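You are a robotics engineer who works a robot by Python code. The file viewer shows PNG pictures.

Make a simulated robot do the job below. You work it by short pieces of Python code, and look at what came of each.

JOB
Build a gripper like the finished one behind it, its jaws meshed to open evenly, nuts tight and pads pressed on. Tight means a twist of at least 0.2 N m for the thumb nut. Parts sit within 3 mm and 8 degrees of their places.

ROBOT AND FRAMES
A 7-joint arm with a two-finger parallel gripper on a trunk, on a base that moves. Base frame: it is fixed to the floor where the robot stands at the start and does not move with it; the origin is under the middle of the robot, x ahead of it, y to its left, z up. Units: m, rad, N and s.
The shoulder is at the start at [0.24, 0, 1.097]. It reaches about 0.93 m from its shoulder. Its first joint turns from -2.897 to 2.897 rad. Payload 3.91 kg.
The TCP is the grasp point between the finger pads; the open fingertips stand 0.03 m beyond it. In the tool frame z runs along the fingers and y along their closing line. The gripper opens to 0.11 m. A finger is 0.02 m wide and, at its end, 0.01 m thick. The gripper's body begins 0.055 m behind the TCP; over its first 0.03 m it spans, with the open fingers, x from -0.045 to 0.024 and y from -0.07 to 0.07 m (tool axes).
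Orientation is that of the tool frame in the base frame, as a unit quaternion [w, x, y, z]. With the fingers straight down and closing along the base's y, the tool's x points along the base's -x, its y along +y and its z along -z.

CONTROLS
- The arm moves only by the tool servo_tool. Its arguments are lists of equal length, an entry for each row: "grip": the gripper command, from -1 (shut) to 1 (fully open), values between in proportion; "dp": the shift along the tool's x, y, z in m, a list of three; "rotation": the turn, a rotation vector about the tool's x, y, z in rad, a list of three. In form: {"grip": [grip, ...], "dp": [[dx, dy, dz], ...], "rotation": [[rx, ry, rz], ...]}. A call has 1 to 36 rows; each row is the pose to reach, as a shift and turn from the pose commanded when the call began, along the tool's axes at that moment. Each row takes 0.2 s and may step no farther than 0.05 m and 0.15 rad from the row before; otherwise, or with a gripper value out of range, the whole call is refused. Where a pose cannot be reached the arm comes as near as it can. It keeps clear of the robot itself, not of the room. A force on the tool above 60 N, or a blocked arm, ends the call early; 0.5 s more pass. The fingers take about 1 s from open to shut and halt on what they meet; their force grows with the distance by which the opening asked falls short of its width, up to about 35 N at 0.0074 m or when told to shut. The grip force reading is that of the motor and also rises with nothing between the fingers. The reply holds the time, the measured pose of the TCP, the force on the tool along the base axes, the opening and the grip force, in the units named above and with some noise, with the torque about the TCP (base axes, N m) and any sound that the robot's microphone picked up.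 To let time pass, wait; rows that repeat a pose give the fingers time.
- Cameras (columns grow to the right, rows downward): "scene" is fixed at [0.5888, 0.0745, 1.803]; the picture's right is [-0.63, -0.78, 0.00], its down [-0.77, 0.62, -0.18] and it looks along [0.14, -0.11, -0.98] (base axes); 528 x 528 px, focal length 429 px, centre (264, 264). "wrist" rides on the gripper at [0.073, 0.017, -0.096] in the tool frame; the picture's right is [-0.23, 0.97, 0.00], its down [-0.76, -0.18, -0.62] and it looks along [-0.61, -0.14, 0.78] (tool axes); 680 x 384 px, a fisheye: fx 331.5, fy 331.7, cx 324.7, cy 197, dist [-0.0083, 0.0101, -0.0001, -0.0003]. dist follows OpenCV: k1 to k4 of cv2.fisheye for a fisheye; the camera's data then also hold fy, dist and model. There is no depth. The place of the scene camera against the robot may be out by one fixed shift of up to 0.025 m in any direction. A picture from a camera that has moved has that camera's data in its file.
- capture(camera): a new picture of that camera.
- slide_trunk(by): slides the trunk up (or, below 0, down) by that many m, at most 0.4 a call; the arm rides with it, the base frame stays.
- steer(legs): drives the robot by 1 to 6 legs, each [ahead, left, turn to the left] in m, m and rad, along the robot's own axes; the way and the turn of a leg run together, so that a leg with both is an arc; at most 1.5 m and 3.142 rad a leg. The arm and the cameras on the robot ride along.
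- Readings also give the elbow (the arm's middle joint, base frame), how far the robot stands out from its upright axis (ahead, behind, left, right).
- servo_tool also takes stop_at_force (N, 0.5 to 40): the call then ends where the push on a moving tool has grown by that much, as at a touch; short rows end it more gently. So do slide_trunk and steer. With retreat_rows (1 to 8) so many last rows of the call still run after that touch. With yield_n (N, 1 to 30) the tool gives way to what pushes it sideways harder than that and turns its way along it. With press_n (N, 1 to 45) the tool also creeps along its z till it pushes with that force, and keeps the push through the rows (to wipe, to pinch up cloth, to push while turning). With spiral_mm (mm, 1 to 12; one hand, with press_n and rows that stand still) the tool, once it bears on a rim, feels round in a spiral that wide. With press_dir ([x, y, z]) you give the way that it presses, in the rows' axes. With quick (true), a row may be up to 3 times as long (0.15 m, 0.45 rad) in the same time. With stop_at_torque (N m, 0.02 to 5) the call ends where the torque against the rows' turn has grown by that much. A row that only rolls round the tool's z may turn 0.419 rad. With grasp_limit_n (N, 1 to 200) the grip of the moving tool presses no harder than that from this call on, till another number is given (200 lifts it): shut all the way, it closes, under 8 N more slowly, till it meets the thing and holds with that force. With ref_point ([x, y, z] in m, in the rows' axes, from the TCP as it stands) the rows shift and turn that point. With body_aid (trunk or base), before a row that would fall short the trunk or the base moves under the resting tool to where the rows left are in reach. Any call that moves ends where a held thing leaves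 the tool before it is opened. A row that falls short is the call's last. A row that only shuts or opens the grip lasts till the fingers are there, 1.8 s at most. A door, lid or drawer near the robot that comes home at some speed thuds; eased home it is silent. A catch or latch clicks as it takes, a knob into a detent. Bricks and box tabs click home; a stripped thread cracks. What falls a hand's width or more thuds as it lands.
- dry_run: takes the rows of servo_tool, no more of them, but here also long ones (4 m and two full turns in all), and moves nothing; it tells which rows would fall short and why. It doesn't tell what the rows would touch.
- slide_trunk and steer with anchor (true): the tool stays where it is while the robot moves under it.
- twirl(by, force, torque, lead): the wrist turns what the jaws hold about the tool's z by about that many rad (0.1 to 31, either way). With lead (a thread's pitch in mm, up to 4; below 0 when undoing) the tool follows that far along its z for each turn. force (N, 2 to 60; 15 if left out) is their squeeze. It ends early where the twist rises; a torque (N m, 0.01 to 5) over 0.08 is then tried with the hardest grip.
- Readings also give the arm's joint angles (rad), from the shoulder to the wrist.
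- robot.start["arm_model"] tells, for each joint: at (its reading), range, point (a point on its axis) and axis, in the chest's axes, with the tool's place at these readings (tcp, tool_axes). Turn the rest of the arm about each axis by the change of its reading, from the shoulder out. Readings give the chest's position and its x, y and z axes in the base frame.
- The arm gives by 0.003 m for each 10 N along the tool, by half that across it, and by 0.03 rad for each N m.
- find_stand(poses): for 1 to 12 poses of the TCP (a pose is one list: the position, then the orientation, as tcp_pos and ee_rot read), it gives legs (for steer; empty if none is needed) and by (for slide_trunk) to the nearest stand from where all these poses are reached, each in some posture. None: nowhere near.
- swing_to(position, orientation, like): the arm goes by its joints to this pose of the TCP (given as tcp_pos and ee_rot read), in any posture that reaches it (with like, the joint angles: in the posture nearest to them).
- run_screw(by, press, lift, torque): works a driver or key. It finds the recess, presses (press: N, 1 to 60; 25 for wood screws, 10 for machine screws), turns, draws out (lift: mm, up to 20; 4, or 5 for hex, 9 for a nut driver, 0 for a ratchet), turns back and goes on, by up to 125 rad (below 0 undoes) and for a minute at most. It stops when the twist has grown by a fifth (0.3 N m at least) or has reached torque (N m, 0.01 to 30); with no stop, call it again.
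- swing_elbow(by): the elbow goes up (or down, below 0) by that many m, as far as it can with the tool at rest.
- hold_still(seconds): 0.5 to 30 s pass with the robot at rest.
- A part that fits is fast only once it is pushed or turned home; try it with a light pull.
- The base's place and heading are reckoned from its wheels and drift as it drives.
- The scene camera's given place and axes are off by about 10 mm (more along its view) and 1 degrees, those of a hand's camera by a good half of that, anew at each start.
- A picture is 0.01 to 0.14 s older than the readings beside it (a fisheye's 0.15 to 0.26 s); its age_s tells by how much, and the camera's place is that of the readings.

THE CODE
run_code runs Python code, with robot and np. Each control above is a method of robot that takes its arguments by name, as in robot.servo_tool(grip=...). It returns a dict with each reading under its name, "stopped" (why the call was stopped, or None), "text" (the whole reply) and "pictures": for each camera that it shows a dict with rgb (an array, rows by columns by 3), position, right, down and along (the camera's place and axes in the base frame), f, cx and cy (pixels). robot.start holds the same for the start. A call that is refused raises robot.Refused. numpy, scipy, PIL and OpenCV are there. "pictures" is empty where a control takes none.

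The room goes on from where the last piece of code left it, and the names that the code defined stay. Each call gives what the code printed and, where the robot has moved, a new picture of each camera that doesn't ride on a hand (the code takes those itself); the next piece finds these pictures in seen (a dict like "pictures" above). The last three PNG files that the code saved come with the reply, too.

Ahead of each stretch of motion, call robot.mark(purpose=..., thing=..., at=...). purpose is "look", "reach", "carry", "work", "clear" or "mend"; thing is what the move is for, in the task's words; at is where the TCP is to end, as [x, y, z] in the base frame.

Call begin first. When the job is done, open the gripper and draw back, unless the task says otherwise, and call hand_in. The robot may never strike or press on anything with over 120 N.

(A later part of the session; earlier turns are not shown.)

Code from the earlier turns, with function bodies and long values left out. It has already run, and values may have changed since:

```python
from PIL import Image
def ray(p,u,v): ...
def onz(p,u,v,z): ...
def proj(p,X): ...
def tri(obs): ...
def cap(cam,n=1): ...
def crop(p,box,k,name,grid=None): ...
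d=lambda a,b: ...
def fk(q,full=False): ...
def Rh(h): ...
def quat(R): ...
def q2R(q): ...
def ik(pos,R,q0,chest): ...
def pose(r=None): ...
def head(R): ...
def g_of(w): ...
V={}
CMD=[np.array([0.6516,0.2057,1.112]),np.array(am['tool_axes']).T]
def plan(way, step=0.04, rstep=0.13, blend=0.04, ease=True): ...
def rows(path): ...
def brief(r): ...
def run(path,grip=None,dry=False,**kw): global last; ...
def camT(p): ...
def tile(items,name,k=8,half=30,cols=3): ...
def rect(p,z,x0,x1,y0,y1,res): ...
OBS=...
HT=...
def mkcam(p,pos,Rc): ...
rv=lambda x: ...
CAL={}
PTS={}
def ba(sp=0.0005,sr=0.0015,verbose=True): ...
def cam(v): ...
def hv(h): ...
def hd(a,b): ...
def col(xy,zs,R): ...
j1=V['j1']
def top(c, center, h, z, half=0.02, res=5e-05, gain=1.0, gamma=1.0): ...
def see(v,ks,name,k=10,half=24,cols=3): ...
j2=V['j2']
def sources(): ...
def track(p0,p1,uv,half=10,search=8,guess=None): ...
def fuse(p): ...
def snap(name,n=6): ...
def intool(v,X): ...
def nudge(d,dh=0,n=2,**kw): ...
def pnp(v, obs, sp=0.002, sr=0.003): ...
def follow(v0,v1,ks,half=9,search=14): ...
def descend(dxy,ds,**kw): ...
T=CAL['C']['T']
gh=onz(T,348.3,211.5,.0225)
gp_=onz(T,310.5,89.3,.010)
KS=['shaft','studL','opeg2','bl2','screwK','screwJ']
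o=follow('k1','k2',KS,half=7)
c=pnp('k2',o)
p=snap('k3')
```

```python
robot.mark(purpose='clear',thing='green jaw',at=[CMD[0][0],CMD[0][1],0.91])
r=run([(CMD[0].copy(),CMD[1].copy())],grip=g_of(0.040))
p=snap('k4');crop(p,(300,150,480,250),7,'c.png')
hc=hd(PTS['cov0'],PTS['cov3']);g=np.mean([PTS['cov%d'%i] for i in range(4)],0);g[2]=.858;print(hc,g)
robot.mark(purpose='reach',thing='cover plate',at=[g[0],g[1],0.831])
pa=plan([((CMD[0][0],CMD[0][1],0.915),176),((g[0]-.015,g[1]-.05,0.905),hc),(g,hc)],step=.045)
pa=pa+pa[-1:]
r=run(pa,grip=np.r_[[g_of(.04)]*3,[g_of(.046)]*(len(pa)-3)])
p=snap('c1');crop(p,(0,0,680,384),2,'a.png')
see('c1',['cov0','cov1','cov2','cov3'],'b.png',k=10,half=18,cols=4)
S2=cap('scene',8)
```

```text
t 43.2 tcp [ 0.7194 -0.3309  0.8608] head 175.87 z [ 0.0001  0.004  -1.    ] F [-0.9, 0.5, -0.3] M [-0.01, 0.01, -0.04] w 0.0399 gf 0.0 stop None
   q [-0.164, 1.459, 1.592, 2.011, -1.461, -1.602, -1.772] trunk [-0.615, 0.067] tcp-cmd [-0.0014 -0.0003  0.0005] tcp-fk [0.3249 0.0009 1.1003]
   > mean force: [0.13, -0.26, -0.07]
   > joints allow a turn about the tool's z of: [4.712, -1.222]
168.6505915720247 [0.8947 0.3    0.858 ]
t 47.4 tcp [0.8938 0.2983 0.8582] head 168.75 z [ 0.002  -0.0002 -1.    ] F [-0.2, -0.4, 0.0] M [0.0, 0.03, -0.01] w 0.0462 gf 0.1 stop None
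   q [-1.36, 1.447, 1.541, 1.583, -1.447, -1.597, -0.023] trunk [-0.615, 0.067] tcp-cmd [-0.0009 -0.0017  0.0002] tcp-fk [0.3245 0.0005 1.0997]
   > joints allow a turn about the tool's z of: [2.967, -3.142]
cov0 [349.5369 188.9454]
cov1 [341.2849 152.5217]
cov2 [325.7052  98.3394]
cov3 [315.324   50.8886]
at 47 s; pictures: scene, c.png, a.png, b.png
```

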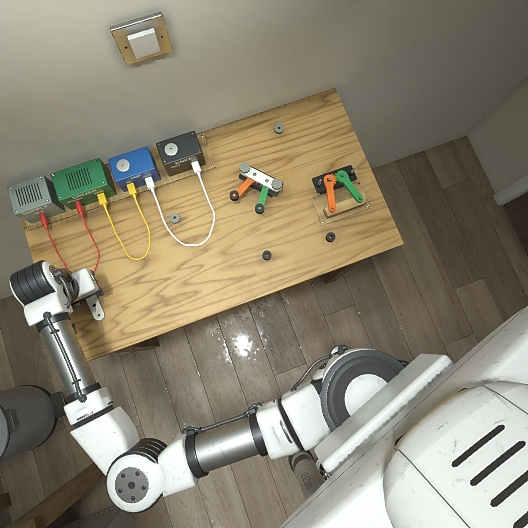

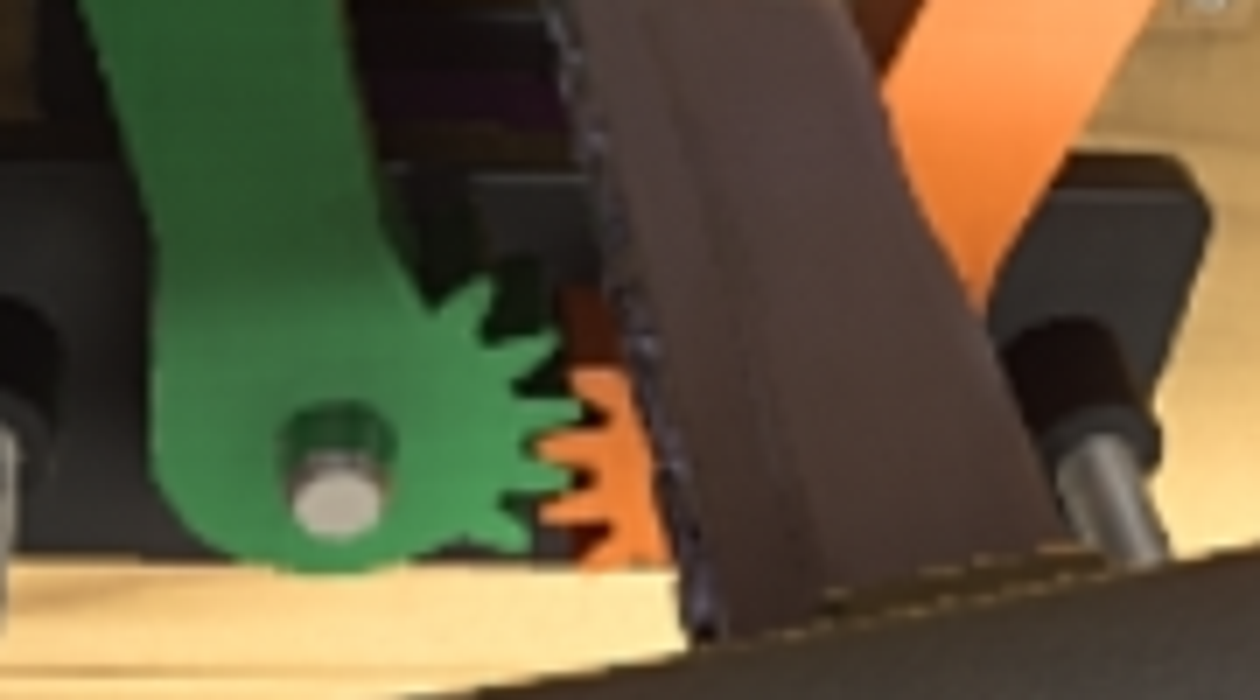

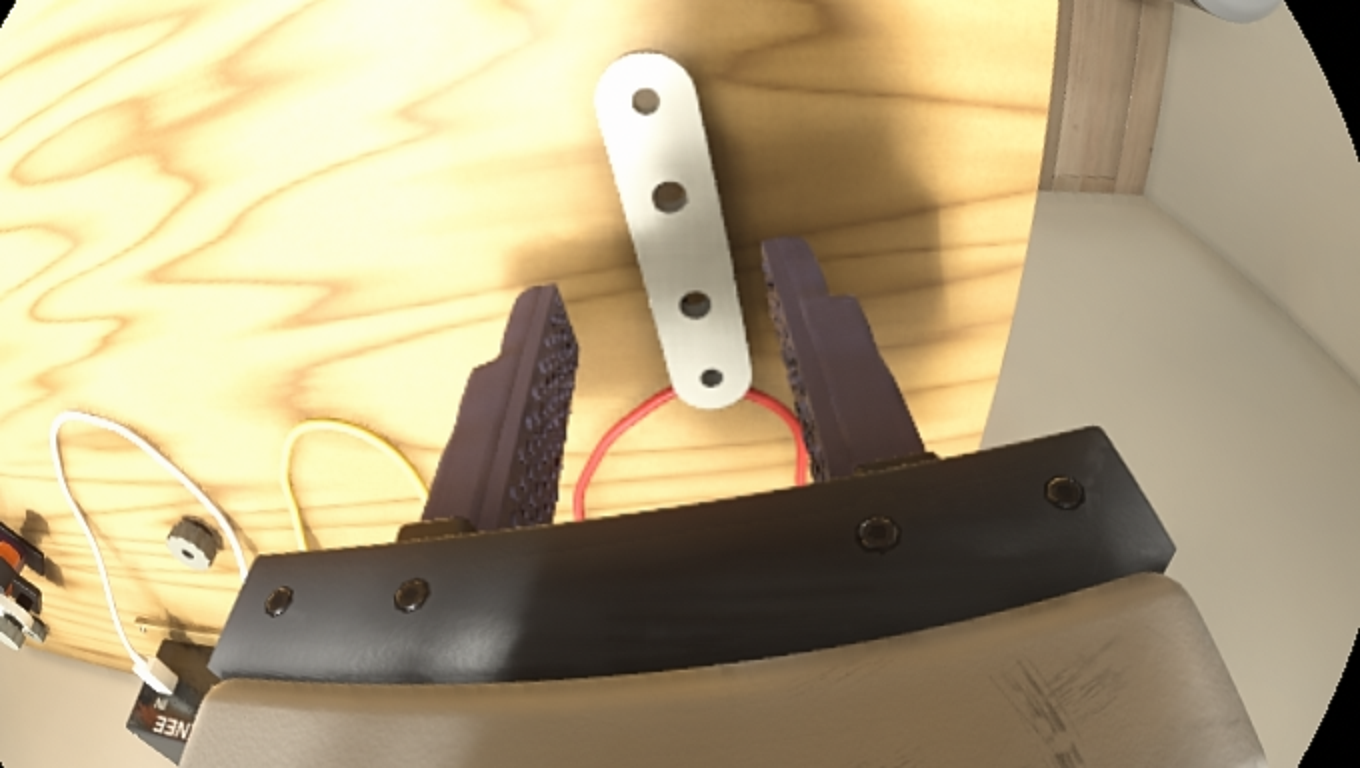

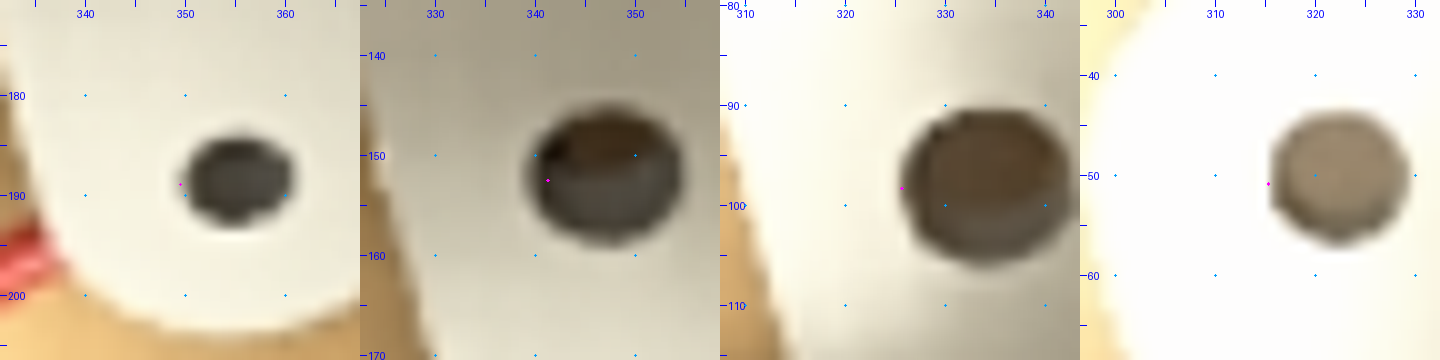

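```python
c=cam('c1');CH=[(355.3,188.5),(347,152),(334.2,98.2),(322.5,50.2)]
X=np.array([onz(c,*uv,.806) for uv in CH]);print(X,np.linalg.norm(X[0]-X[3]),np.linalg.norm(X[1]-X[2]),hd(X[0],X[3]))
print('dia',np.linalg.norm(onz(c,315.5,50.2,.806)-onz(c,329.5,50.2,.806)),np.linalg.norm(onz(c,339,152,.806)-onz(c,355,152,.806)))
a=onz(c,347,159.2,.806)
for t_ in (.004,.005,.006,.007):print(t_,proj(c,a-[0,0,t_]))
g=X.mean(0)+(CMD[0]-c['tcp'])*.5;hc=hd(X[0],X[3]);print(g,CMD[0])
zs=[.853,.848,.843,.839,.836,.834,.8325,.8315,.8305,.8295,.8285,.828]
r=run(col(g,zs,hc),grip=g_of(0.040),stop_at_force=2.5)
p=snap('c2');crop(p,(200,0,460,260),4,'a.png')
T=CAL['C']['T'];e=proj(T,[[x,.0004,.024] for x in (-.042,-.0165,.0165,.042)])
tile([(p,*a,[a]) for a in e],'b.png',k=10,half=18,cols=4)
```

```text
[[0.937  0.295  0.806 ]
 [0.912  0.3    0.806 ]
 [0.8804 0.3063 0.806 ]
 [0.8555 0.3113 0.806 ]] 0.08320268316081088 0.032218518358285465 168.705998153324
dia 0.006529907553189596 0.008733772403884572
0.004 [[346.6417 155.4359]]
0.005 [[346.5538 154.5162]]
0.006 [[346.4666 153.605 ]]
0.007 [[346.38   152.7019]]
[0.8964 0.3038 0.8058] [0.8947 0.3    0.858 ]
t 50.4 tcp [0.8956 0.3024 0.8303] head 168.75 z [ 0.002  -0.0002 -1.    ] F [0.2, 0.5, 0.8] M [-0.04, 0.03, -0.01] w 0.0402 gf 0.1 stop stopped in row 12: the force on the tool changed by as much as was asked; the commanded pose now lies on the row's line, as far along as the tool got
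   q [-1.354, 1.405, 1.569, 1.552, -1.405, -1.566, 0.0] trunk [-0.615, 0.067] tcp-cmd [0. 0. 0.] tcp-fk [0.3242 0.0001 1.1009]
   > joints allow a turn about the tool's z of: [2.967, -3.142]
   > stopped in row 12: the force on the tool changed by as much as was asked; the commanded pose now lies on the row's line, as far along as the tool got
at 50 s; pictures: scene, a.png, b.png
```

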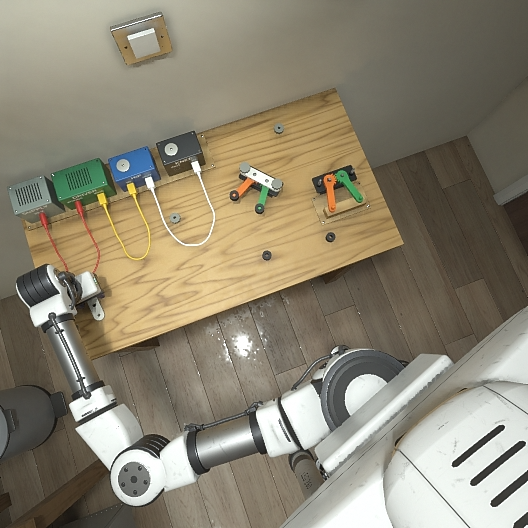

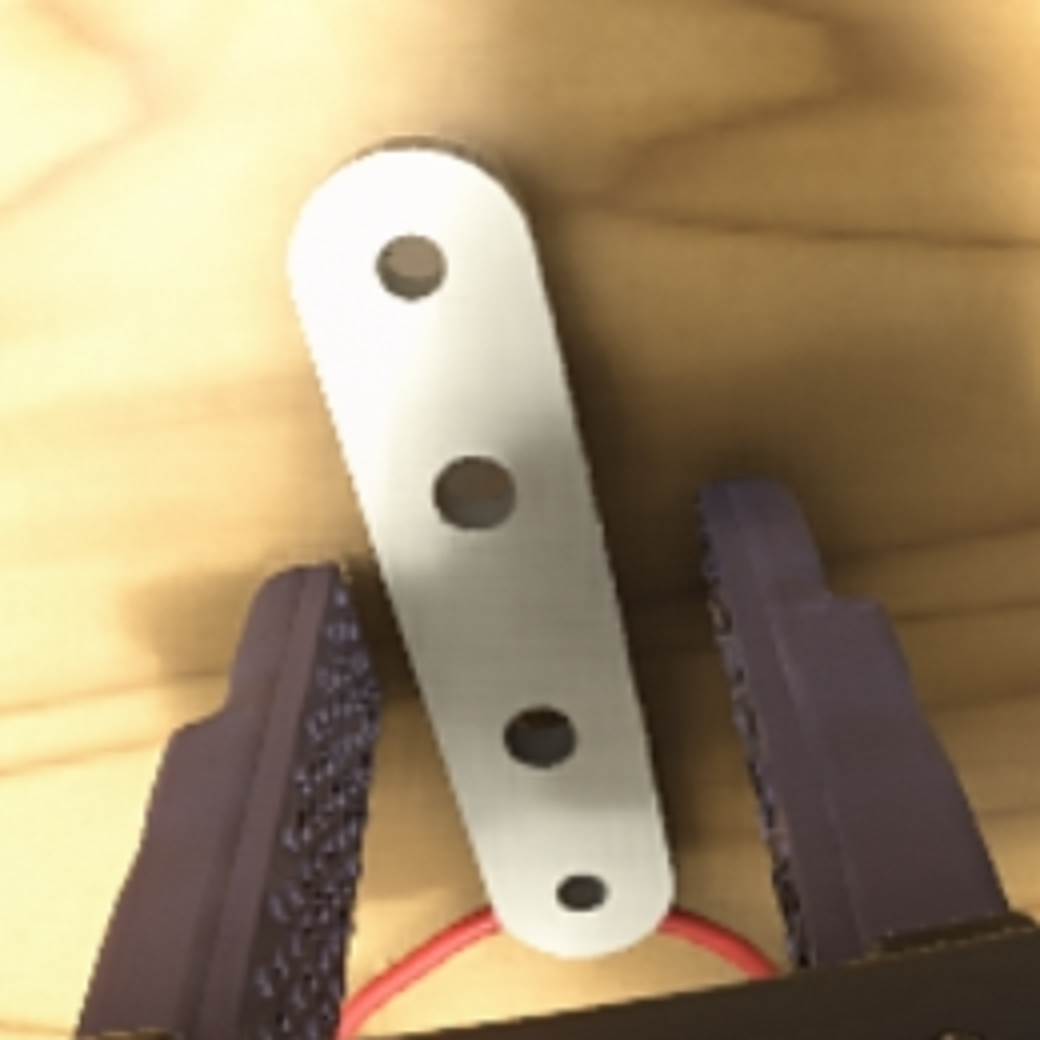

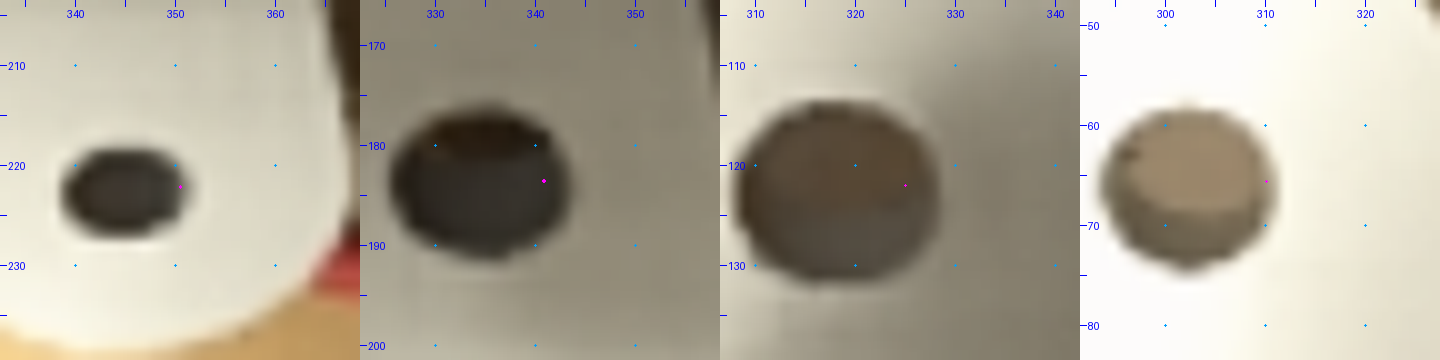

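```python
CMD[0]=np.array([g[0],g[1],0.8300]);CMD[1]=Rh(hc)
g=g+Rh(hc)@np.array([0,-.002,0])
r=run(col(g,[.8308],hc),grip=-1)
p=snap('c3')
assert 0.018<r['gripper_width']<0.03
hC=71.0;t=(PTS['studL']+PTS['studR'])/2
robot.mark(purpose='carry',thing='cover plate',at=[t[0],t[1],0.871])
pa=plan([((g[0]-.003,g[1]-.012,0.885),hc-3),((t[0]+.008,t[1]+.10,0.928),hC+8),((t[0],t[1]+.003,0.922),hC),((t[0],t[1],0.8945),hC)],step=.045)
pa=pa[:-1]+col(t,[.896,.8945],hC)
r=run(pa)
p=snap('d1');crop(p,(0,0,680,384),2,'a.png')
e=proj(T,[[x,.0004,.0225] for x in (-.041,-.016,.016,.041)])
tile([(V['c3'],*a,[a]) for a in e]+[(p,*a,[a]) for a in e],'c.png',k=10,half=18,cols=4)
PTS['gpeg2']=PTS['pin']+.07*hv(176.7);PTS['gpeg2'][2]=.851
see('d1',['studL','opeg2','gpeg2','bl1','bl2','bl3','bl4','screwK','screwJ','nut2','pad2','cFR'],'b.png',k=10,half=18,cols=4)
```

```text
t 51.1 tcp [0.8962 0.3014 0.8315] head 168.75 z [ 0.002  -0.0002 -1.    ] F [-0.1, 0.0, -0.4] M [-0.03, -0.01, 0.0] w 0.0229 gf 35.2 stop None
   q [-1.354, 1.405, 1.567, 1.56, -1.405, -1.569, -0.007] trunk [-0.615, 0.067] tcp-cmd [ 0.0002 -0.0004  0.0007] tcp-fk [0.325  0.0018 1.1008]
   > joints allow a turn about the tool's z of: [2.967, -3.142]
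t 55.2 tcp [ 0.7599 -0.3179  0.8953] head 71.04 z [ 0.0028 -0.0005 -1.    ] F [0.0, -0.1, 0.0] M [0.0, -0.01, -0.03] w 0.0229 gf 35.1 stop None
   q [-0.215, 1.508, 1.529, 1.955, -1.525, -1.632, 0.164] trunk [-0.615, 0.067] tcp-cmd [ 0.0013 -0.0005  0.0008] tcp-fk [0.3255 0.0005 1.1005]
   > joints allow a turn about the tool's z of: [2.793, -3.142]
studL [308.1163  58.3288]
opeg2 [183.325  104.3296]
gpeg2 [233.0292 209.2211]
bl1 [206.3293  60.1784]
bl2 [169.877  73.899]
bl3 [233.0053 207.1019]
bl4 [263.9999 201.2395]
screwK [240.2799 196.412 ]
screwJ [174.596   50.5805]
nut2 [583.8872 -38.6461]
pad2 [118.6357  78.4032]
cFR [156.0679 250.2536]
at 55 s; pictures: scene, a.png, c.png, b.png
```

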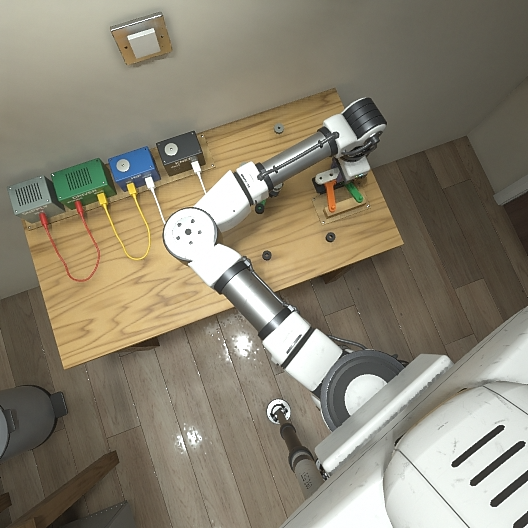

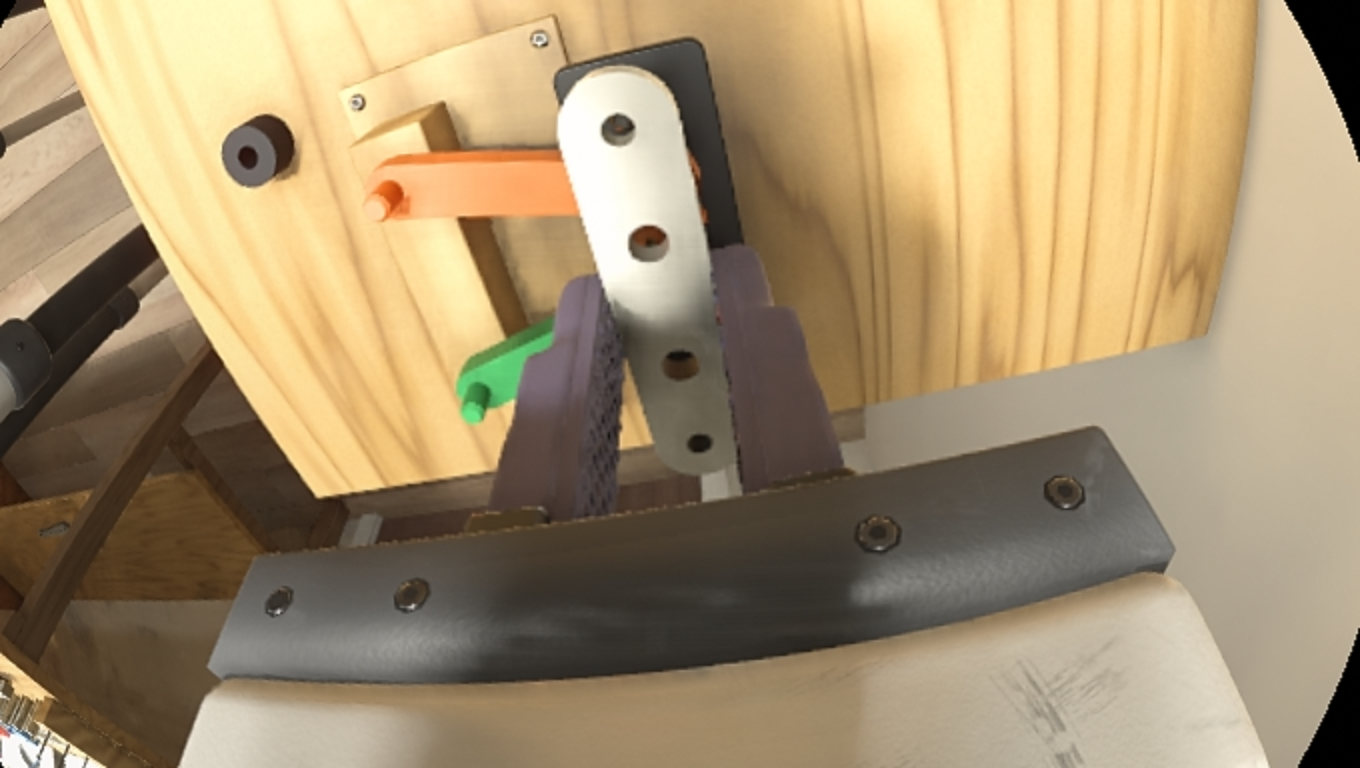

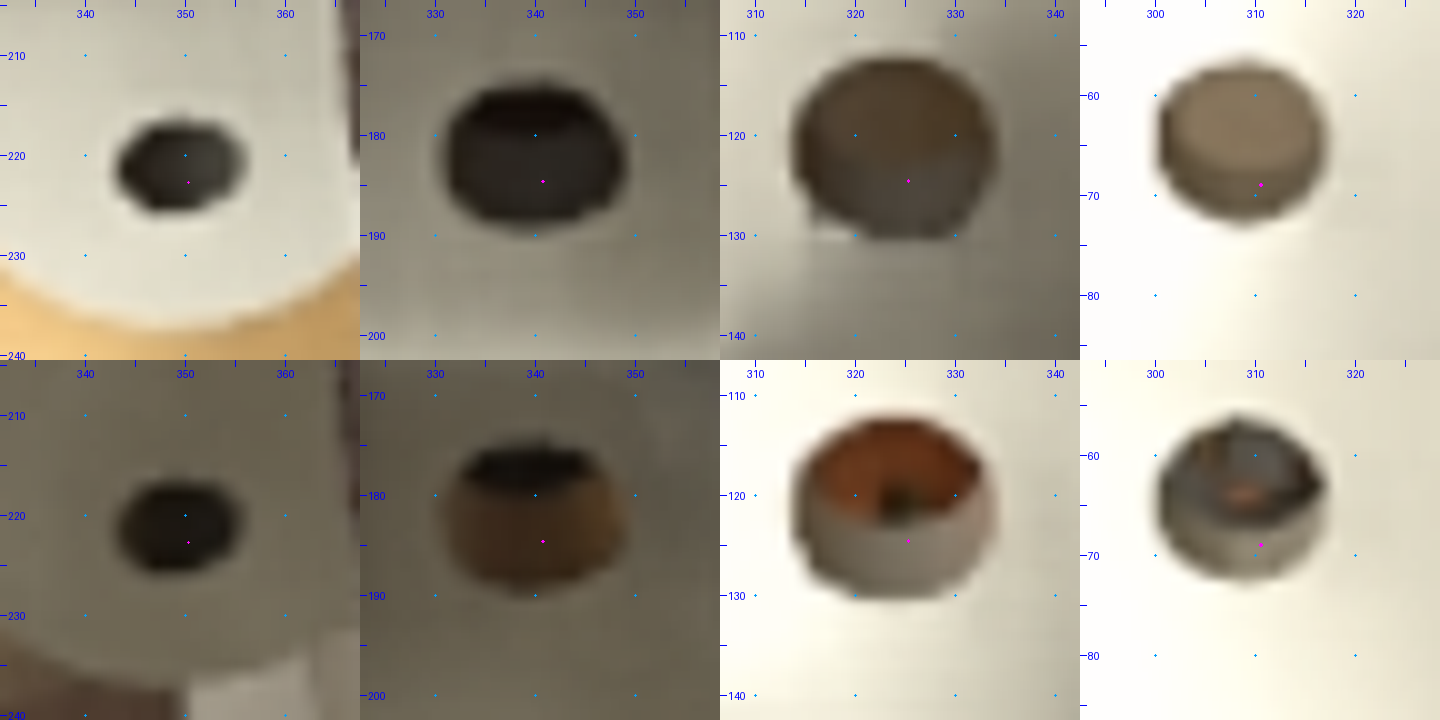

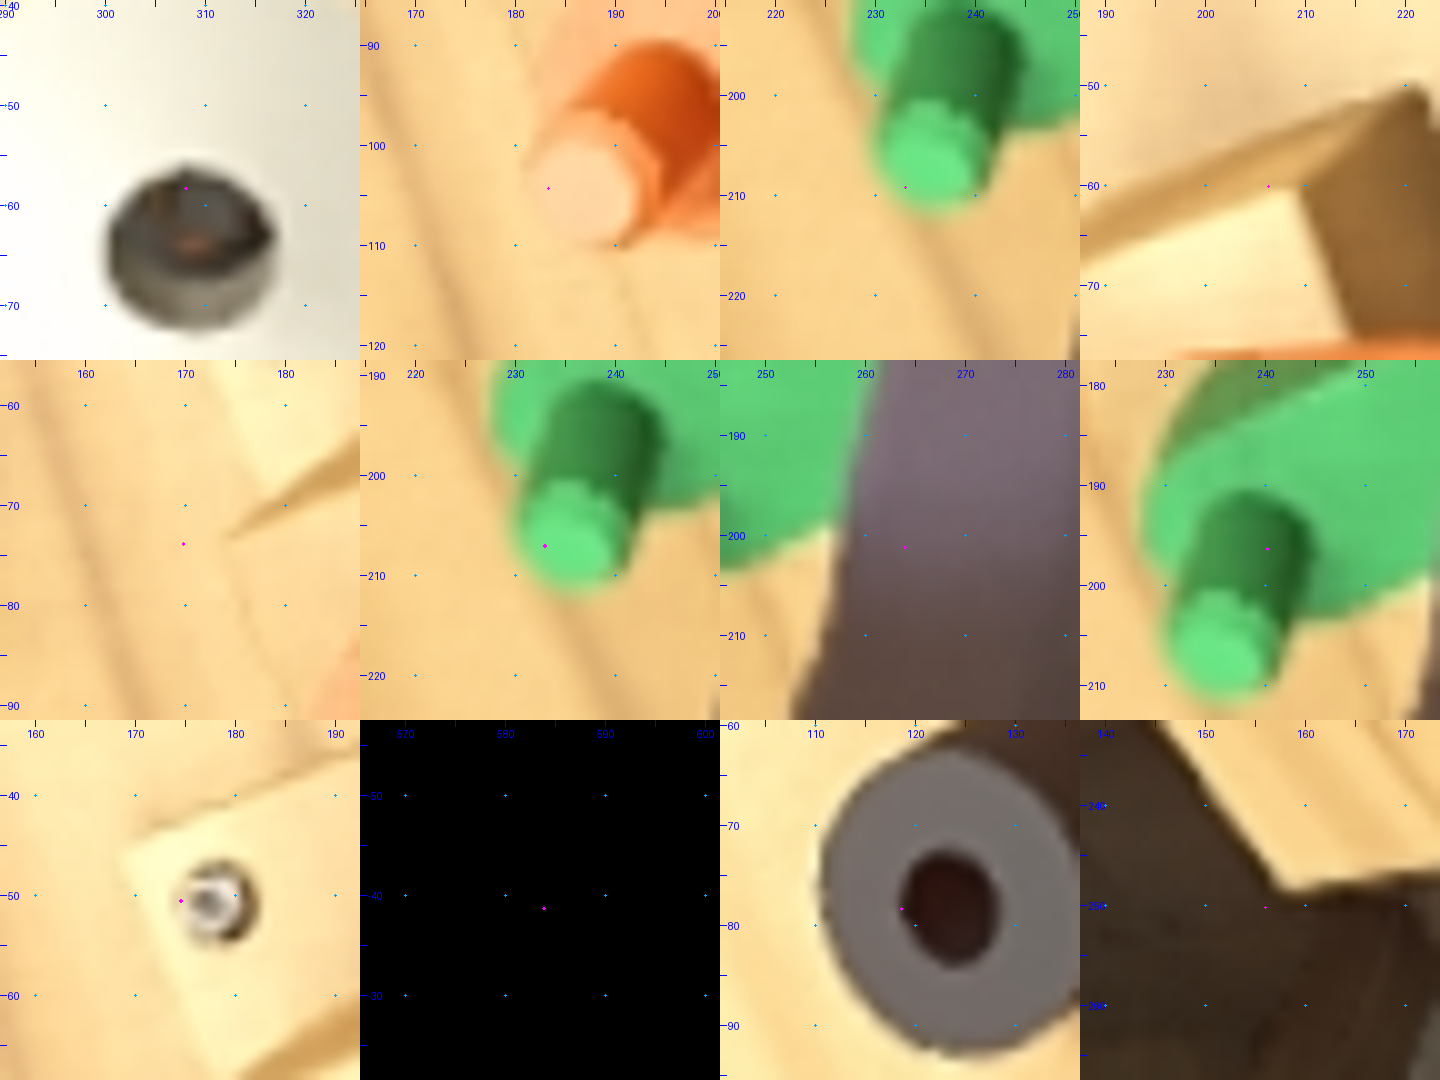

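```python
d1=V['d1'];k1=V['k1'];k4=V['k4']
tile([(d1,604,167),(d1,270,19),(k1,463,134),(k1,276,126),(j2,455,39),(j1,322,85),(k4,348,222),(k4,311,89),(k4,490,104),(k4,498,45),(k4,265,26),(k4,474,145),(k4,270,138),(k4,502,62),(k4,278,44)],'a.png',k=10,half=15,cols=5)
im=d1['rgb'][52:76,297:321];im=(255*np.clip(im/160.,0,1)**.8).astype(np.uint8)
Image.fromarray(im).resize((24*30,24*30),Image.BICUBIC).save('b.png')
```

```text
at 55 s; pictures: a.png, b.png
```

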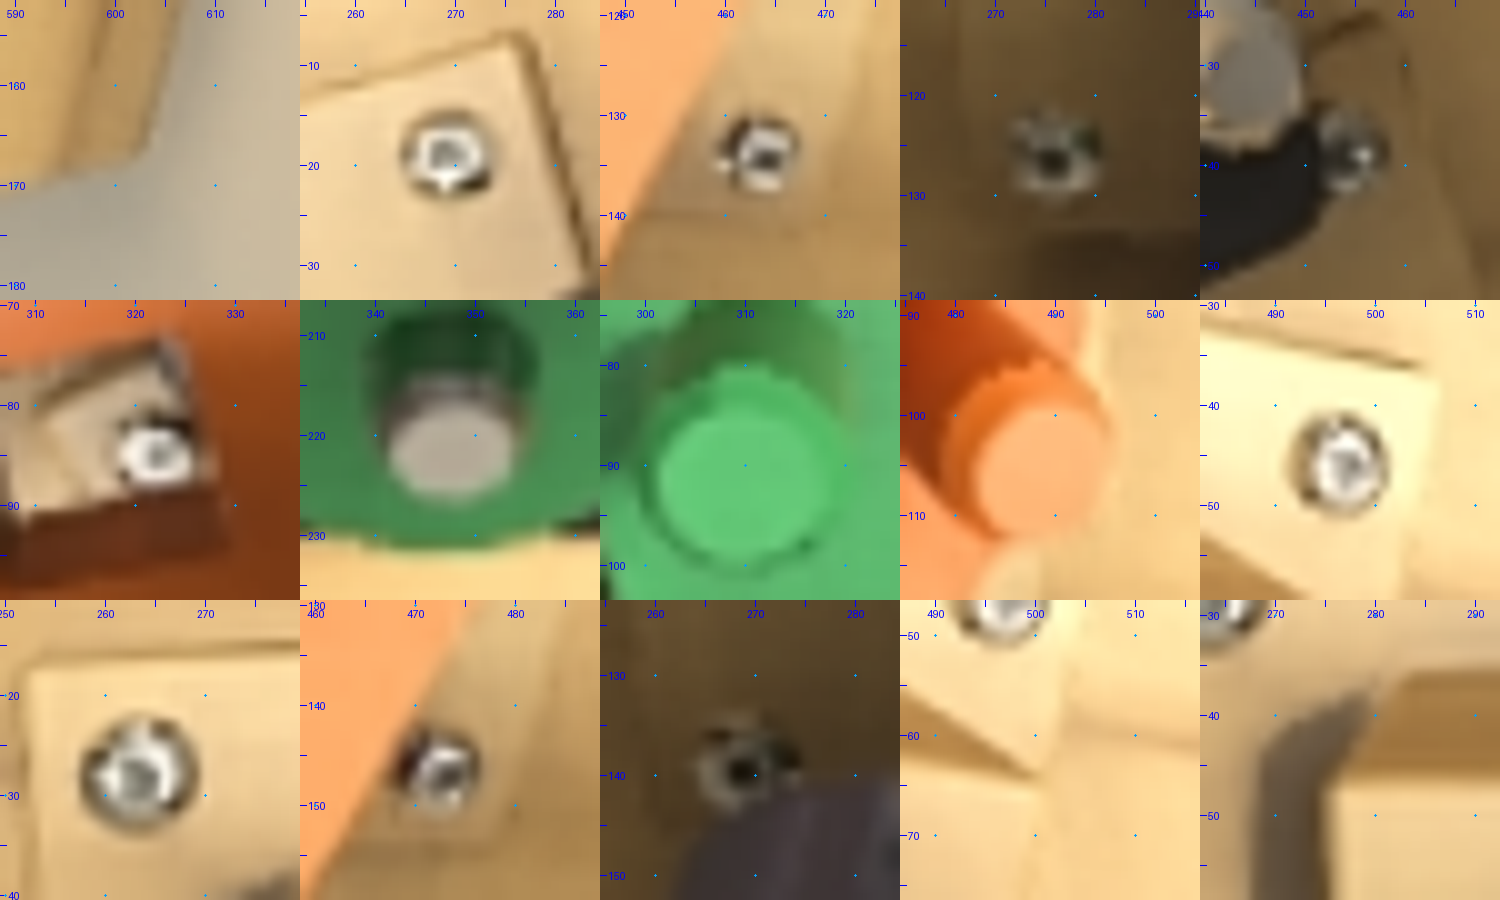

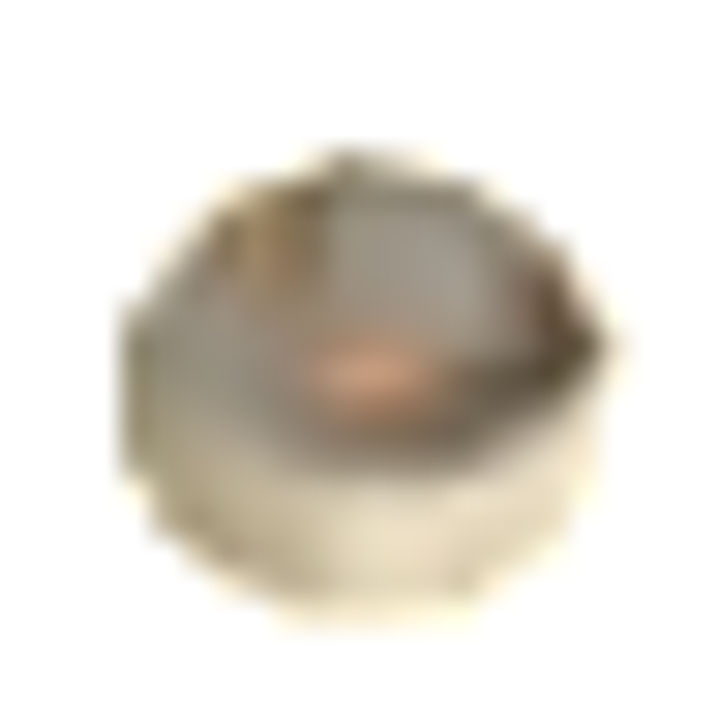

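```python
OBS['gpeg2']={};OBS['screwL']={'k1':(464,134.2),'j1':(322,85)};OBS['screwM']={'k1':(275.8,126.3),'j2':(454.8,38.8)}
for k,a in dict(opeg2=(187,105),bl1=(209,60),bl2=(174,73.6),screwJ=(177.5,50.8),pad2=(123.5,78.3),cFR=(158,249),cBR=(603,167.2),gpeg2=(235.8,207.3),screwL=(269,19)).items(): OBS[k]['d1']=a
for k,a in dict(pin=(347.5,221.2),gpeg2=(309.3,91.4),opeg2=(488.3,105.3),screwJ=(497,46.2),screwK=(263.2,28.3),screwL=(473.1,146.9),screwM=(268.7,139.3),bl2=(501.5,64.8),bl3=(275,47.1)).items(): OBS[k]['k4']=a
ba(sp=0.0012,sr=0.003,verbose=['shaft','pin','studL','studR','opeg2','gpeg2','pad2','pad1','nut1','nut2','cBR','screwL','screwM'])
T=CAL['C']['T']
print('jig',hd(PTS['studL'],PTS['studR'])+90,hd(PTS['shaft'],PTS['pin'])+90,'orange',hd(PTS['opeg2'],PTS['shaft']),'green',hd(PTS['gpeg2'],PTS['pin']))
CHt=[(349.4,221.1),(339.8,182),(324,121.3),(308.8,64.7)]
ch=np.array([onz(T,*uv,.0228) for uv in CHt]);print(ch,np.linalg.norm(ch[0]-ch[3]))
for k,x in zip(['studR','pin','shaft','studL'],ch):print(k,intool('d1',PTS[k])-x)
print(proj(cam('d1'),PTS['studL']))
```

```text
cost 60.272727316153734 dof 251
HE [ 0.003  -0.0022 -0.0077  0.0013 -0.0079 -0.0016] [0.0005 0.0003 0.0007 0.002  0.0015 0.0016]
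S [-0.0053 -0.0026 -0.0045 -0.0041  0.0244  0.0019]
zt 0.7999984459374242 0.0004788808839928293 fing [-0.0006  0.0008  0.0004]
d1 [-0.0004  0.0009  0.0016 -0.0001 -0.001   0.0006]
g1 [ 0.0001 -0.0004 -0.0004 -0.0003  0.0003  0.0001]
j1 [-0.0004  0.0027  0.0006 -0.0003  0.0009 -0.0102]
j2 [-0.0002 -0.0004 -0.0004 -0.0009 -0.0007 -0.0004]
j3 [-0.0003 -0.0007 -0.0002 -0.0017  0.0007  0.0005]
j4 [-0.0002 -0.0004 -0.0004 -0.001   0.0002  0.0013]
j5 [-0.0003  0.     -0.0006 -0.0007  0.0001  0.002 ]
j6 [ 0.0007 -0.0001 -0.0005  0.0002 -0.0017  0.0004]
k1 [ 0.0004 -0.0003  0.      0.0012 -0.0001 -0.0009]
k2 [ 0.0002 -0.0002  0.0012  0.0004  0.0009 -0.0014]
k4 [-0.0002  0.0007  0.0001  0.0017  0.0002 -0.0008]
o1 [ 0.0001 -0.0004 -0.0006 -0.0007 -0.0002  0.0007]
o2 [ 0.0005 -0.0007 -0.0004  0.0022 -0.0002  0.0019]
o3 [ 0.0003 -0.     -0.0009  0.0001  0.0002 -0.0005]
w1 [-0.0004  0.0002  0.0013  0.0006  0.0002  0.0001]
cBR [ 0.9513 -0.4923  0.8   ] sd [0.0011 0.0014 0.0007] {'S': [-0.1, 0.0], 'w1': [0.1, -0.0], 'd1': [0.0, 0.1]}
pad2 [ 0.6594 -0.2231  0.8135] sd [0.0006 0.0005 0.0008] {'S': [0.1, -0.0], 'w1': [0.1, 0.1], 'd1': [-0.0, 0.0]}
pad1 [ 0.7204 -0.0771  0.8133] sd [0.0005 0.0006 0.0007] {'S': [0.0, 0.0], 'w1': [0.0, 0.1], 'j1': [0.0, 0.0]}
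nut1 [0.9269 0.0358 0.8141] sd [0.0006 0.0006 0.0007] {'S': [0.1, 0.2], 'w1': [-0.1, -0.1], 'o1': [-0.1, 0.0], 'j1': [-0.3, -0.1], 'j2': [-0.1, 0.0]}
nut2 [ 0.9499 -0.3036  0.8145] sd [0.001  0.0014 0.0014] {'S': [0.2, -0.0], 'w1': [0.3, 0.1], 'o1': [-0.0, 0.1]}
studL [ 0.7722 -0.2782  0.8596] sd [0.0004 0.0004 0.0006] {'S': [-0.0, 0.3], 'j2': [-0.0, -0.2], 'j3': [0.0, -0.1], 'j4': [-0.2, 0.1], 'j6': [0.2, 0.1], 'k1': [-0.0, 0.2], 'k2': [0.1, -0.2]}
studR [ 0.7453 -0.3573  0.8592] sd [0.0006 0.0005 0.001 ] {'S': [0.0, -0.2], 'j2': [-0.3, 0.1], 'j3': [0.1, 0.0], 'j4': [0.1, 0.1], 'j5': [0.3, 0.0], 'j6': [-0.2, -0.2]}
shaft [ 0.764  -0.3022  0.8453] sd [0.0004 0.0004 0.0006] {'S': [0.0, 0.1], 'w1': [-0.6, 0.0], 'j1': [-0.1, 0.1], 'j2': [0.2, 0.3], 'j4': [0.2, -0.2], 'j6': [-0.3, -0.4], 'k1': [0.3, -0.1], 'k2': [-0.1, -0.0]}
pin [ 0.7533 -0.333   0.845 ] sd [0.0004 0.0004 0.0006] {'S': [-0.1, 0.3], 'w1': [-0.2, 0.1], 'j1': [0.2, -0.2], 'j2': [-0.0, -0.1], 'j3': [-0.2, 0.2], 'j4': [0.0, -0.1], 'j5': [-0.1, -0.1], 'j6': [0.2, 0.2], 'k4': [0.1, -0.2]}
opeg2 [ 0.7064 -0.2628  0.8511] sd [0.0004 0.0004 0.0006] {'j6': [0.3, -0.2], 'k1': [-0.1, -0.1], 'k2': [-0.0, 0.1], 'd1': [-0.1, -0.3], 'k4': [0.2, 0.1]}
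gpeg2 [ 0.6837 -0.3287  0.8507] sd [0.0005 0.0005 0.0007] {'d1': [0.0, 0.0], 'k4': [0.0, -0.0]}
screwL [ 0.7562 -0.2545  0.8046] sd [0.0004 0.0004 0.0007] {'k1': [-0.1, -0.1], 'j1': [0.1, 0.1], 'd1': [0.1, -0.1], 'k4': [0.0, 0.1]}
screwM [ 0.7185 -0.3663  0.8049] sd [0.0005 0.0005 0.0007] {'k1': [-0.2, -0.1], 'j2': [-0.2, 0.1], 'k4': [0.0, 0.1]}
jig -18.77489342463025 -19.187243649148428 orange -34.375814032249004 green -3.555237312795637
[[-0.04    0.0001  0.0228]
 [-0.0146  0.0002  0.0228]
 [ 0.0176  0.0002  0.0228]
 [ 0.0429  0.0002  0.0228]] 0.08295507573000611
studR [-0.0022  0.0001  0.0148]
pin [-0.002  -0.0004  0.0289]
shaft [-0.0016 -0.0002  0.0285]
studL [-0.0016 -0.0002  0.0141]
[[310.8886  59.5893]]
at 55 s; pictures: none, as the robot has not moved
```

```python
r=nudge([-.0018,-.00015,.0045],n=3)
p=snap('d2')
KS=['opeg2','gpeg2','bl1','screwJ','screwL','pad2','cFR','cBR']
o=follow('d1','d2',KS,half=8)
for k,a in o.items(): OBS[k]['d2']=a
c=pnp('d2',o)
for k,x in zip(['studR','pin','shaft','studL'],ch):print(k,intool('d2',PTS[k])-x)
tile([(p,309,64,proj(c,PTS['studL']))],'a.png',k=20,half=14)
```

```text
t 55.8 tcp [ 0.7565 -0.3202  0.8897] head 71.20 z [ 0.0023 -0.0033 -1.    ] F [0.9, 0.6, 0.2] M [0.0, -0.02, 0.05] w 0.0229 gf 34.9 stop None
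   q [-0.213, 1.501, 1.536, 1.957, -1.517, -1.627, 0.157] trunk [-0.615, 0.067] tcp-cmd [-0.0014 -0.0011 -0.0003] tcp-fk [ 0.3239 -0.0008  1.0993]
   > joints allow a turn about the tool's z of: [2.793, -3.142]
opeg2 [183.5643 106.869 ] 0.98
gpeg2 [234.3222 211.2909] 0.98
bl1 [206.0937  60.3108] 0.99
screwJ [174.2112  50.7148] 0.88
screwL [268.1398  17.849 ] 0.86
pad2 [119.2278  79.0721] 0.98
cFR [155.5347 251.8397] 0.99
cBR [606.9345 169.8213] 0.98
pnp [ 0.0004  0.0014  0.001   0.     -0.0015  0.001 ] [-0.3 -0.2 -0.2  0.3  0.1  0.2  0.3 -0.   0.1 -0.1 -0.1 -0.1  0.3  0.
 -0.1 -0.1]
studR [-0.0011  0.0008  0.0093]
pin [-0.0009  0.0003  0.0233]
shaft [-0.0004  0.0005  0.0229]
studL [-0.0005  0.0006  0.0085]
at 56 s; pictures: scene, a.png
```

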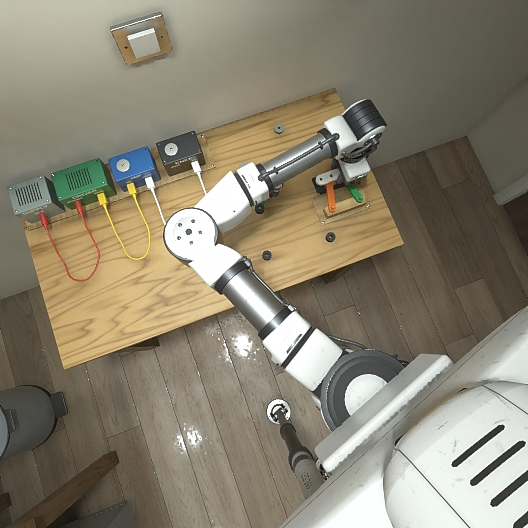

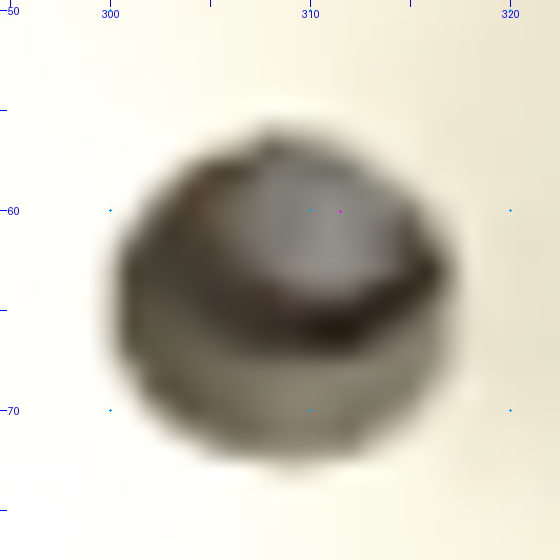

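```python
r=descend((-.0005,.0003),np.r_[.0002,np.arange(1,20)*.00125],stop_at_force=7)
p=snap('d3');crop(p,(160,0,480,260),4,'a.png')
```

```text
t 60.3 tcp [ 0.7573 -0.3191  0.872 ] head 71.20 z [ 0.004  -0.0021 -1.    ] F [2.2, 2.2, 0.6] M [0.01, -0.06, -0.03] w 0.0229 gf 35.2 stop stopped in row 20: the force on the tool changed by as much as was asked; the commanded pose now lies on the row's line, as far along as the tool got
   q [-0.213, 1.473, 1.566, 1.953, -1.478, -1.611, 0.162] trunk [-0.615, 0.067] tcp-cmd [0. 0. 0.] tcp-fk [0.3241 0.0006 1.1003]
   > joints allow a turn about the tool's z of: [2.793, -3.142]
   > stopped in row 20: the force on the tool changed by as much as was asked; the commanded pose now lies on the row's line, as far along as the tool got
at 60 s; pictures: scene, a.png
```

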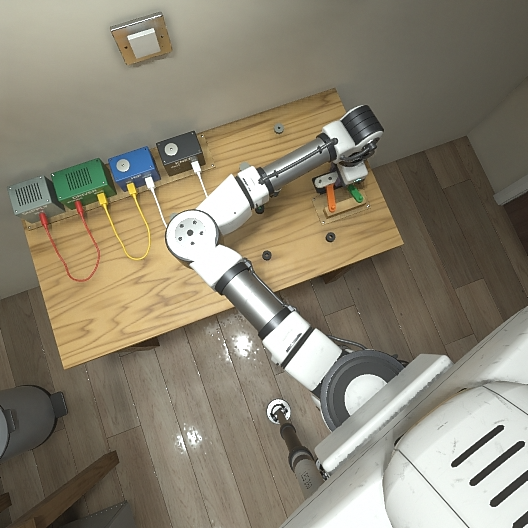

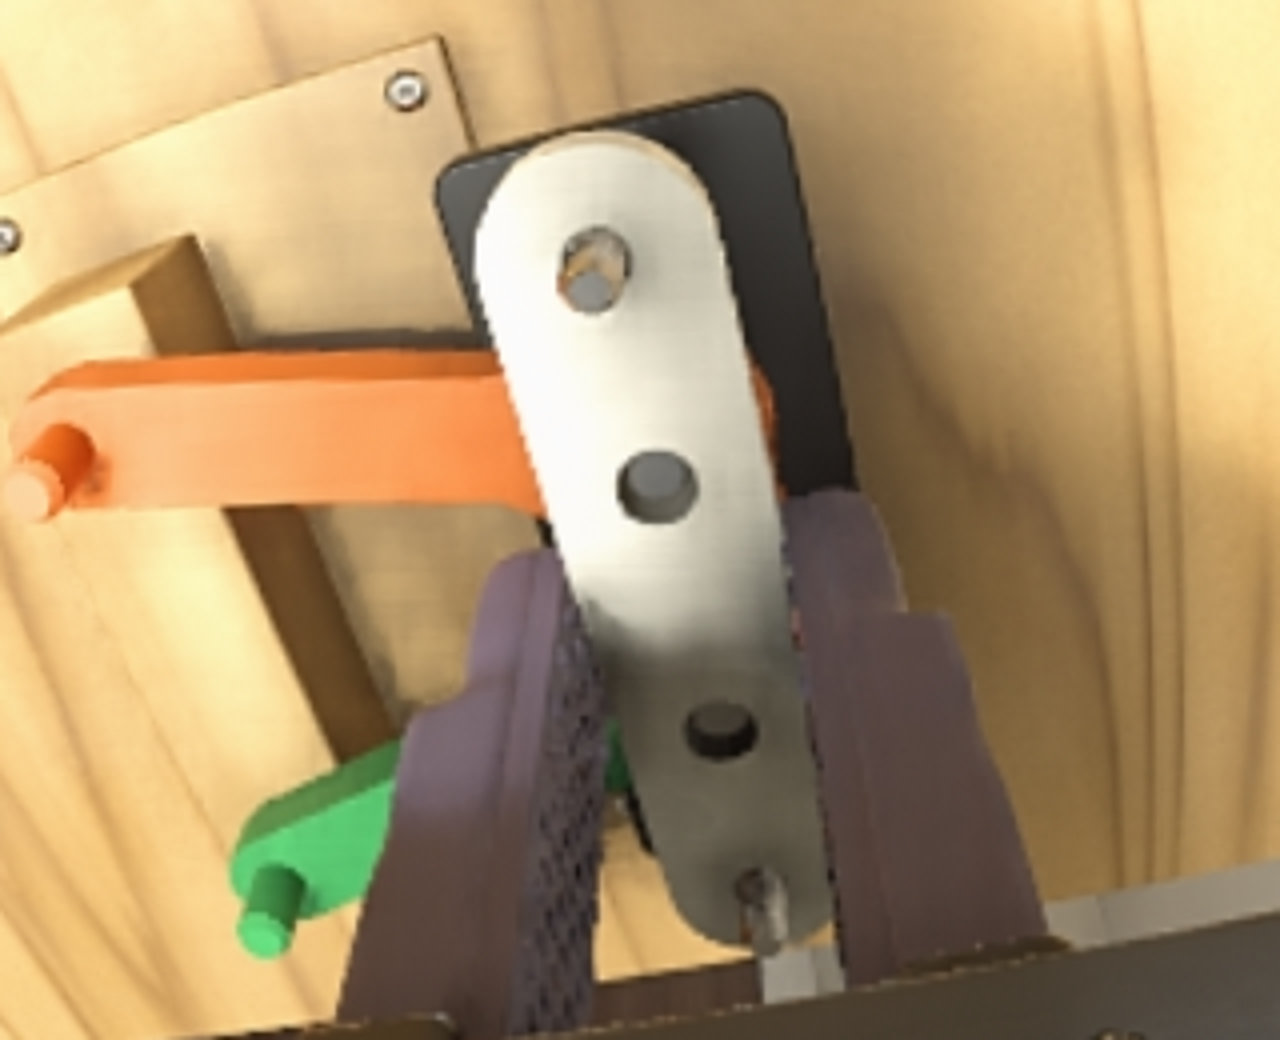

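```python
robot.mark(purpose='clear',thing='cover plate',at=[CMD[0][0],CMD[0][1],0.92])
r=run([(CMD[0].copy(),CMD[1].copy())],grip=g_of(0.044))
p=snap('d4')
o=follow('d2','d4',KS,half=8)
for k,a in o.items(): OBS[k]['d4']=a
c=pnp('d4',o)
its=[]
for k in ['studR','pin','shaft','studL']:
    X=PTS[k];a=proj(c,[X]+[[X[0],X[1],z] for z in (.847,.849)]);print(k,a);its.append((p,*a[1],a))
tile(its,'a.png',k=14,half=24,cols=2)
# finished gripper: cover top, pin top, nut top, pad top
cj=cam('j1');cS=CAL['C']['S']
for nm,a,b in [('hole1',(75.4,93.6),(254.1,173.8)),('hole2',(117,103.7),(266.5,180.2)),('nutR',(142.6,124.8),(276.6,182.8)),('nutL',(32.5,95.5),(244.4,166.7)),('padG',(136.6,202),(259.1,207.5)),('padO',(62,177.2),(233.7,194.3))]:
    print(nm,tri([(cj,*a),(cS,*b)]))
```

```text
t 61.0 tcp [ 0.7572 -0.3201  0.8718] head 71.13 z [ 0.0012 -0.0016 -1.    ] F [0.5, -0.5, 0.3] M [-0.02, -0.02, 0.0] w 0.0437 gf 0.0 stop None
   q [-0.211, 1.473, 1.566, 1.953, -1.478, -1.611, 0.159] trunk [-0.615, 0.067] tcp-cmd [-0.0008 -0.0005 -0.0002] tcp-fk [0.3247 0.0003 1.1001]
   > mean force: [0.88, 0.95, 0.35]
   > joints allow a turn about the tool's z of: [2.793, -3.142]
opeg2 [167.5611 120.3581] 0.96
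gpeg2 [212.2767 217.0224] 0.5
bl1 [191.893   67.4155] 0.98
screwJ [159.6156  56.6705] 0.88
screwL [261.3412  19.294 ] 0.78
pad2 [101.5311  87.7676] 0.98
cFR [147.7425 266.2425] 0.99
cBR [619.7005 181.5079] 0.99
pnp [-0.0008  0.0003 -0.0009 -0.0001  0.0005 -0.0004] [-1.4  0.1  0.3  0.4  0.3 -0.3  0.1 -0.2  0.   0.1 -0.1 -0.2]
studR [[352.4702 234.2904]
 [351.0984 217.7529]
 [351.3171 220.3556]]
pin [[340.633  175.9327]
 [340.7821 178.3598]
 [340.9332 180.8319]]
shaft [[325.4504 114.8137]
 [325.4426 116.454 ]
 [325.4333 118.4355]]
studL [[308.9095  68.5573]
 [310.4423  59.75  ]
 [310.2175  61.0352]]
hole1 (array([ 0.8822, -0.1711,  0.848 ]), [0.0004037499514195557, 0.00040374995141951144])
hole2 (array([ 0.8521, -0.1839,  0.848 ]), [0.00018118399463469827, 0.00018118399463478677])
nutR (array([ 0.8285, -0.1941,  0.8628]), [0.00018729690846890394, 0.00018729690846908944])
nutL (array([ 0.9058, -0.1611,  0.8618]), [5.870444680409939e-05, 5.8704446803966e-05])
padG (array([ 0.8105, -0.1276,  0.8528]), [1.6660464162065608e-05, 1.666046416177363e-05])
padO (array([ 0.8716, -0.1019,  0.8527]), [0.00012048416662551011, 0.0001204841666254709])
at 61 s; pictures: scene, a.png
```

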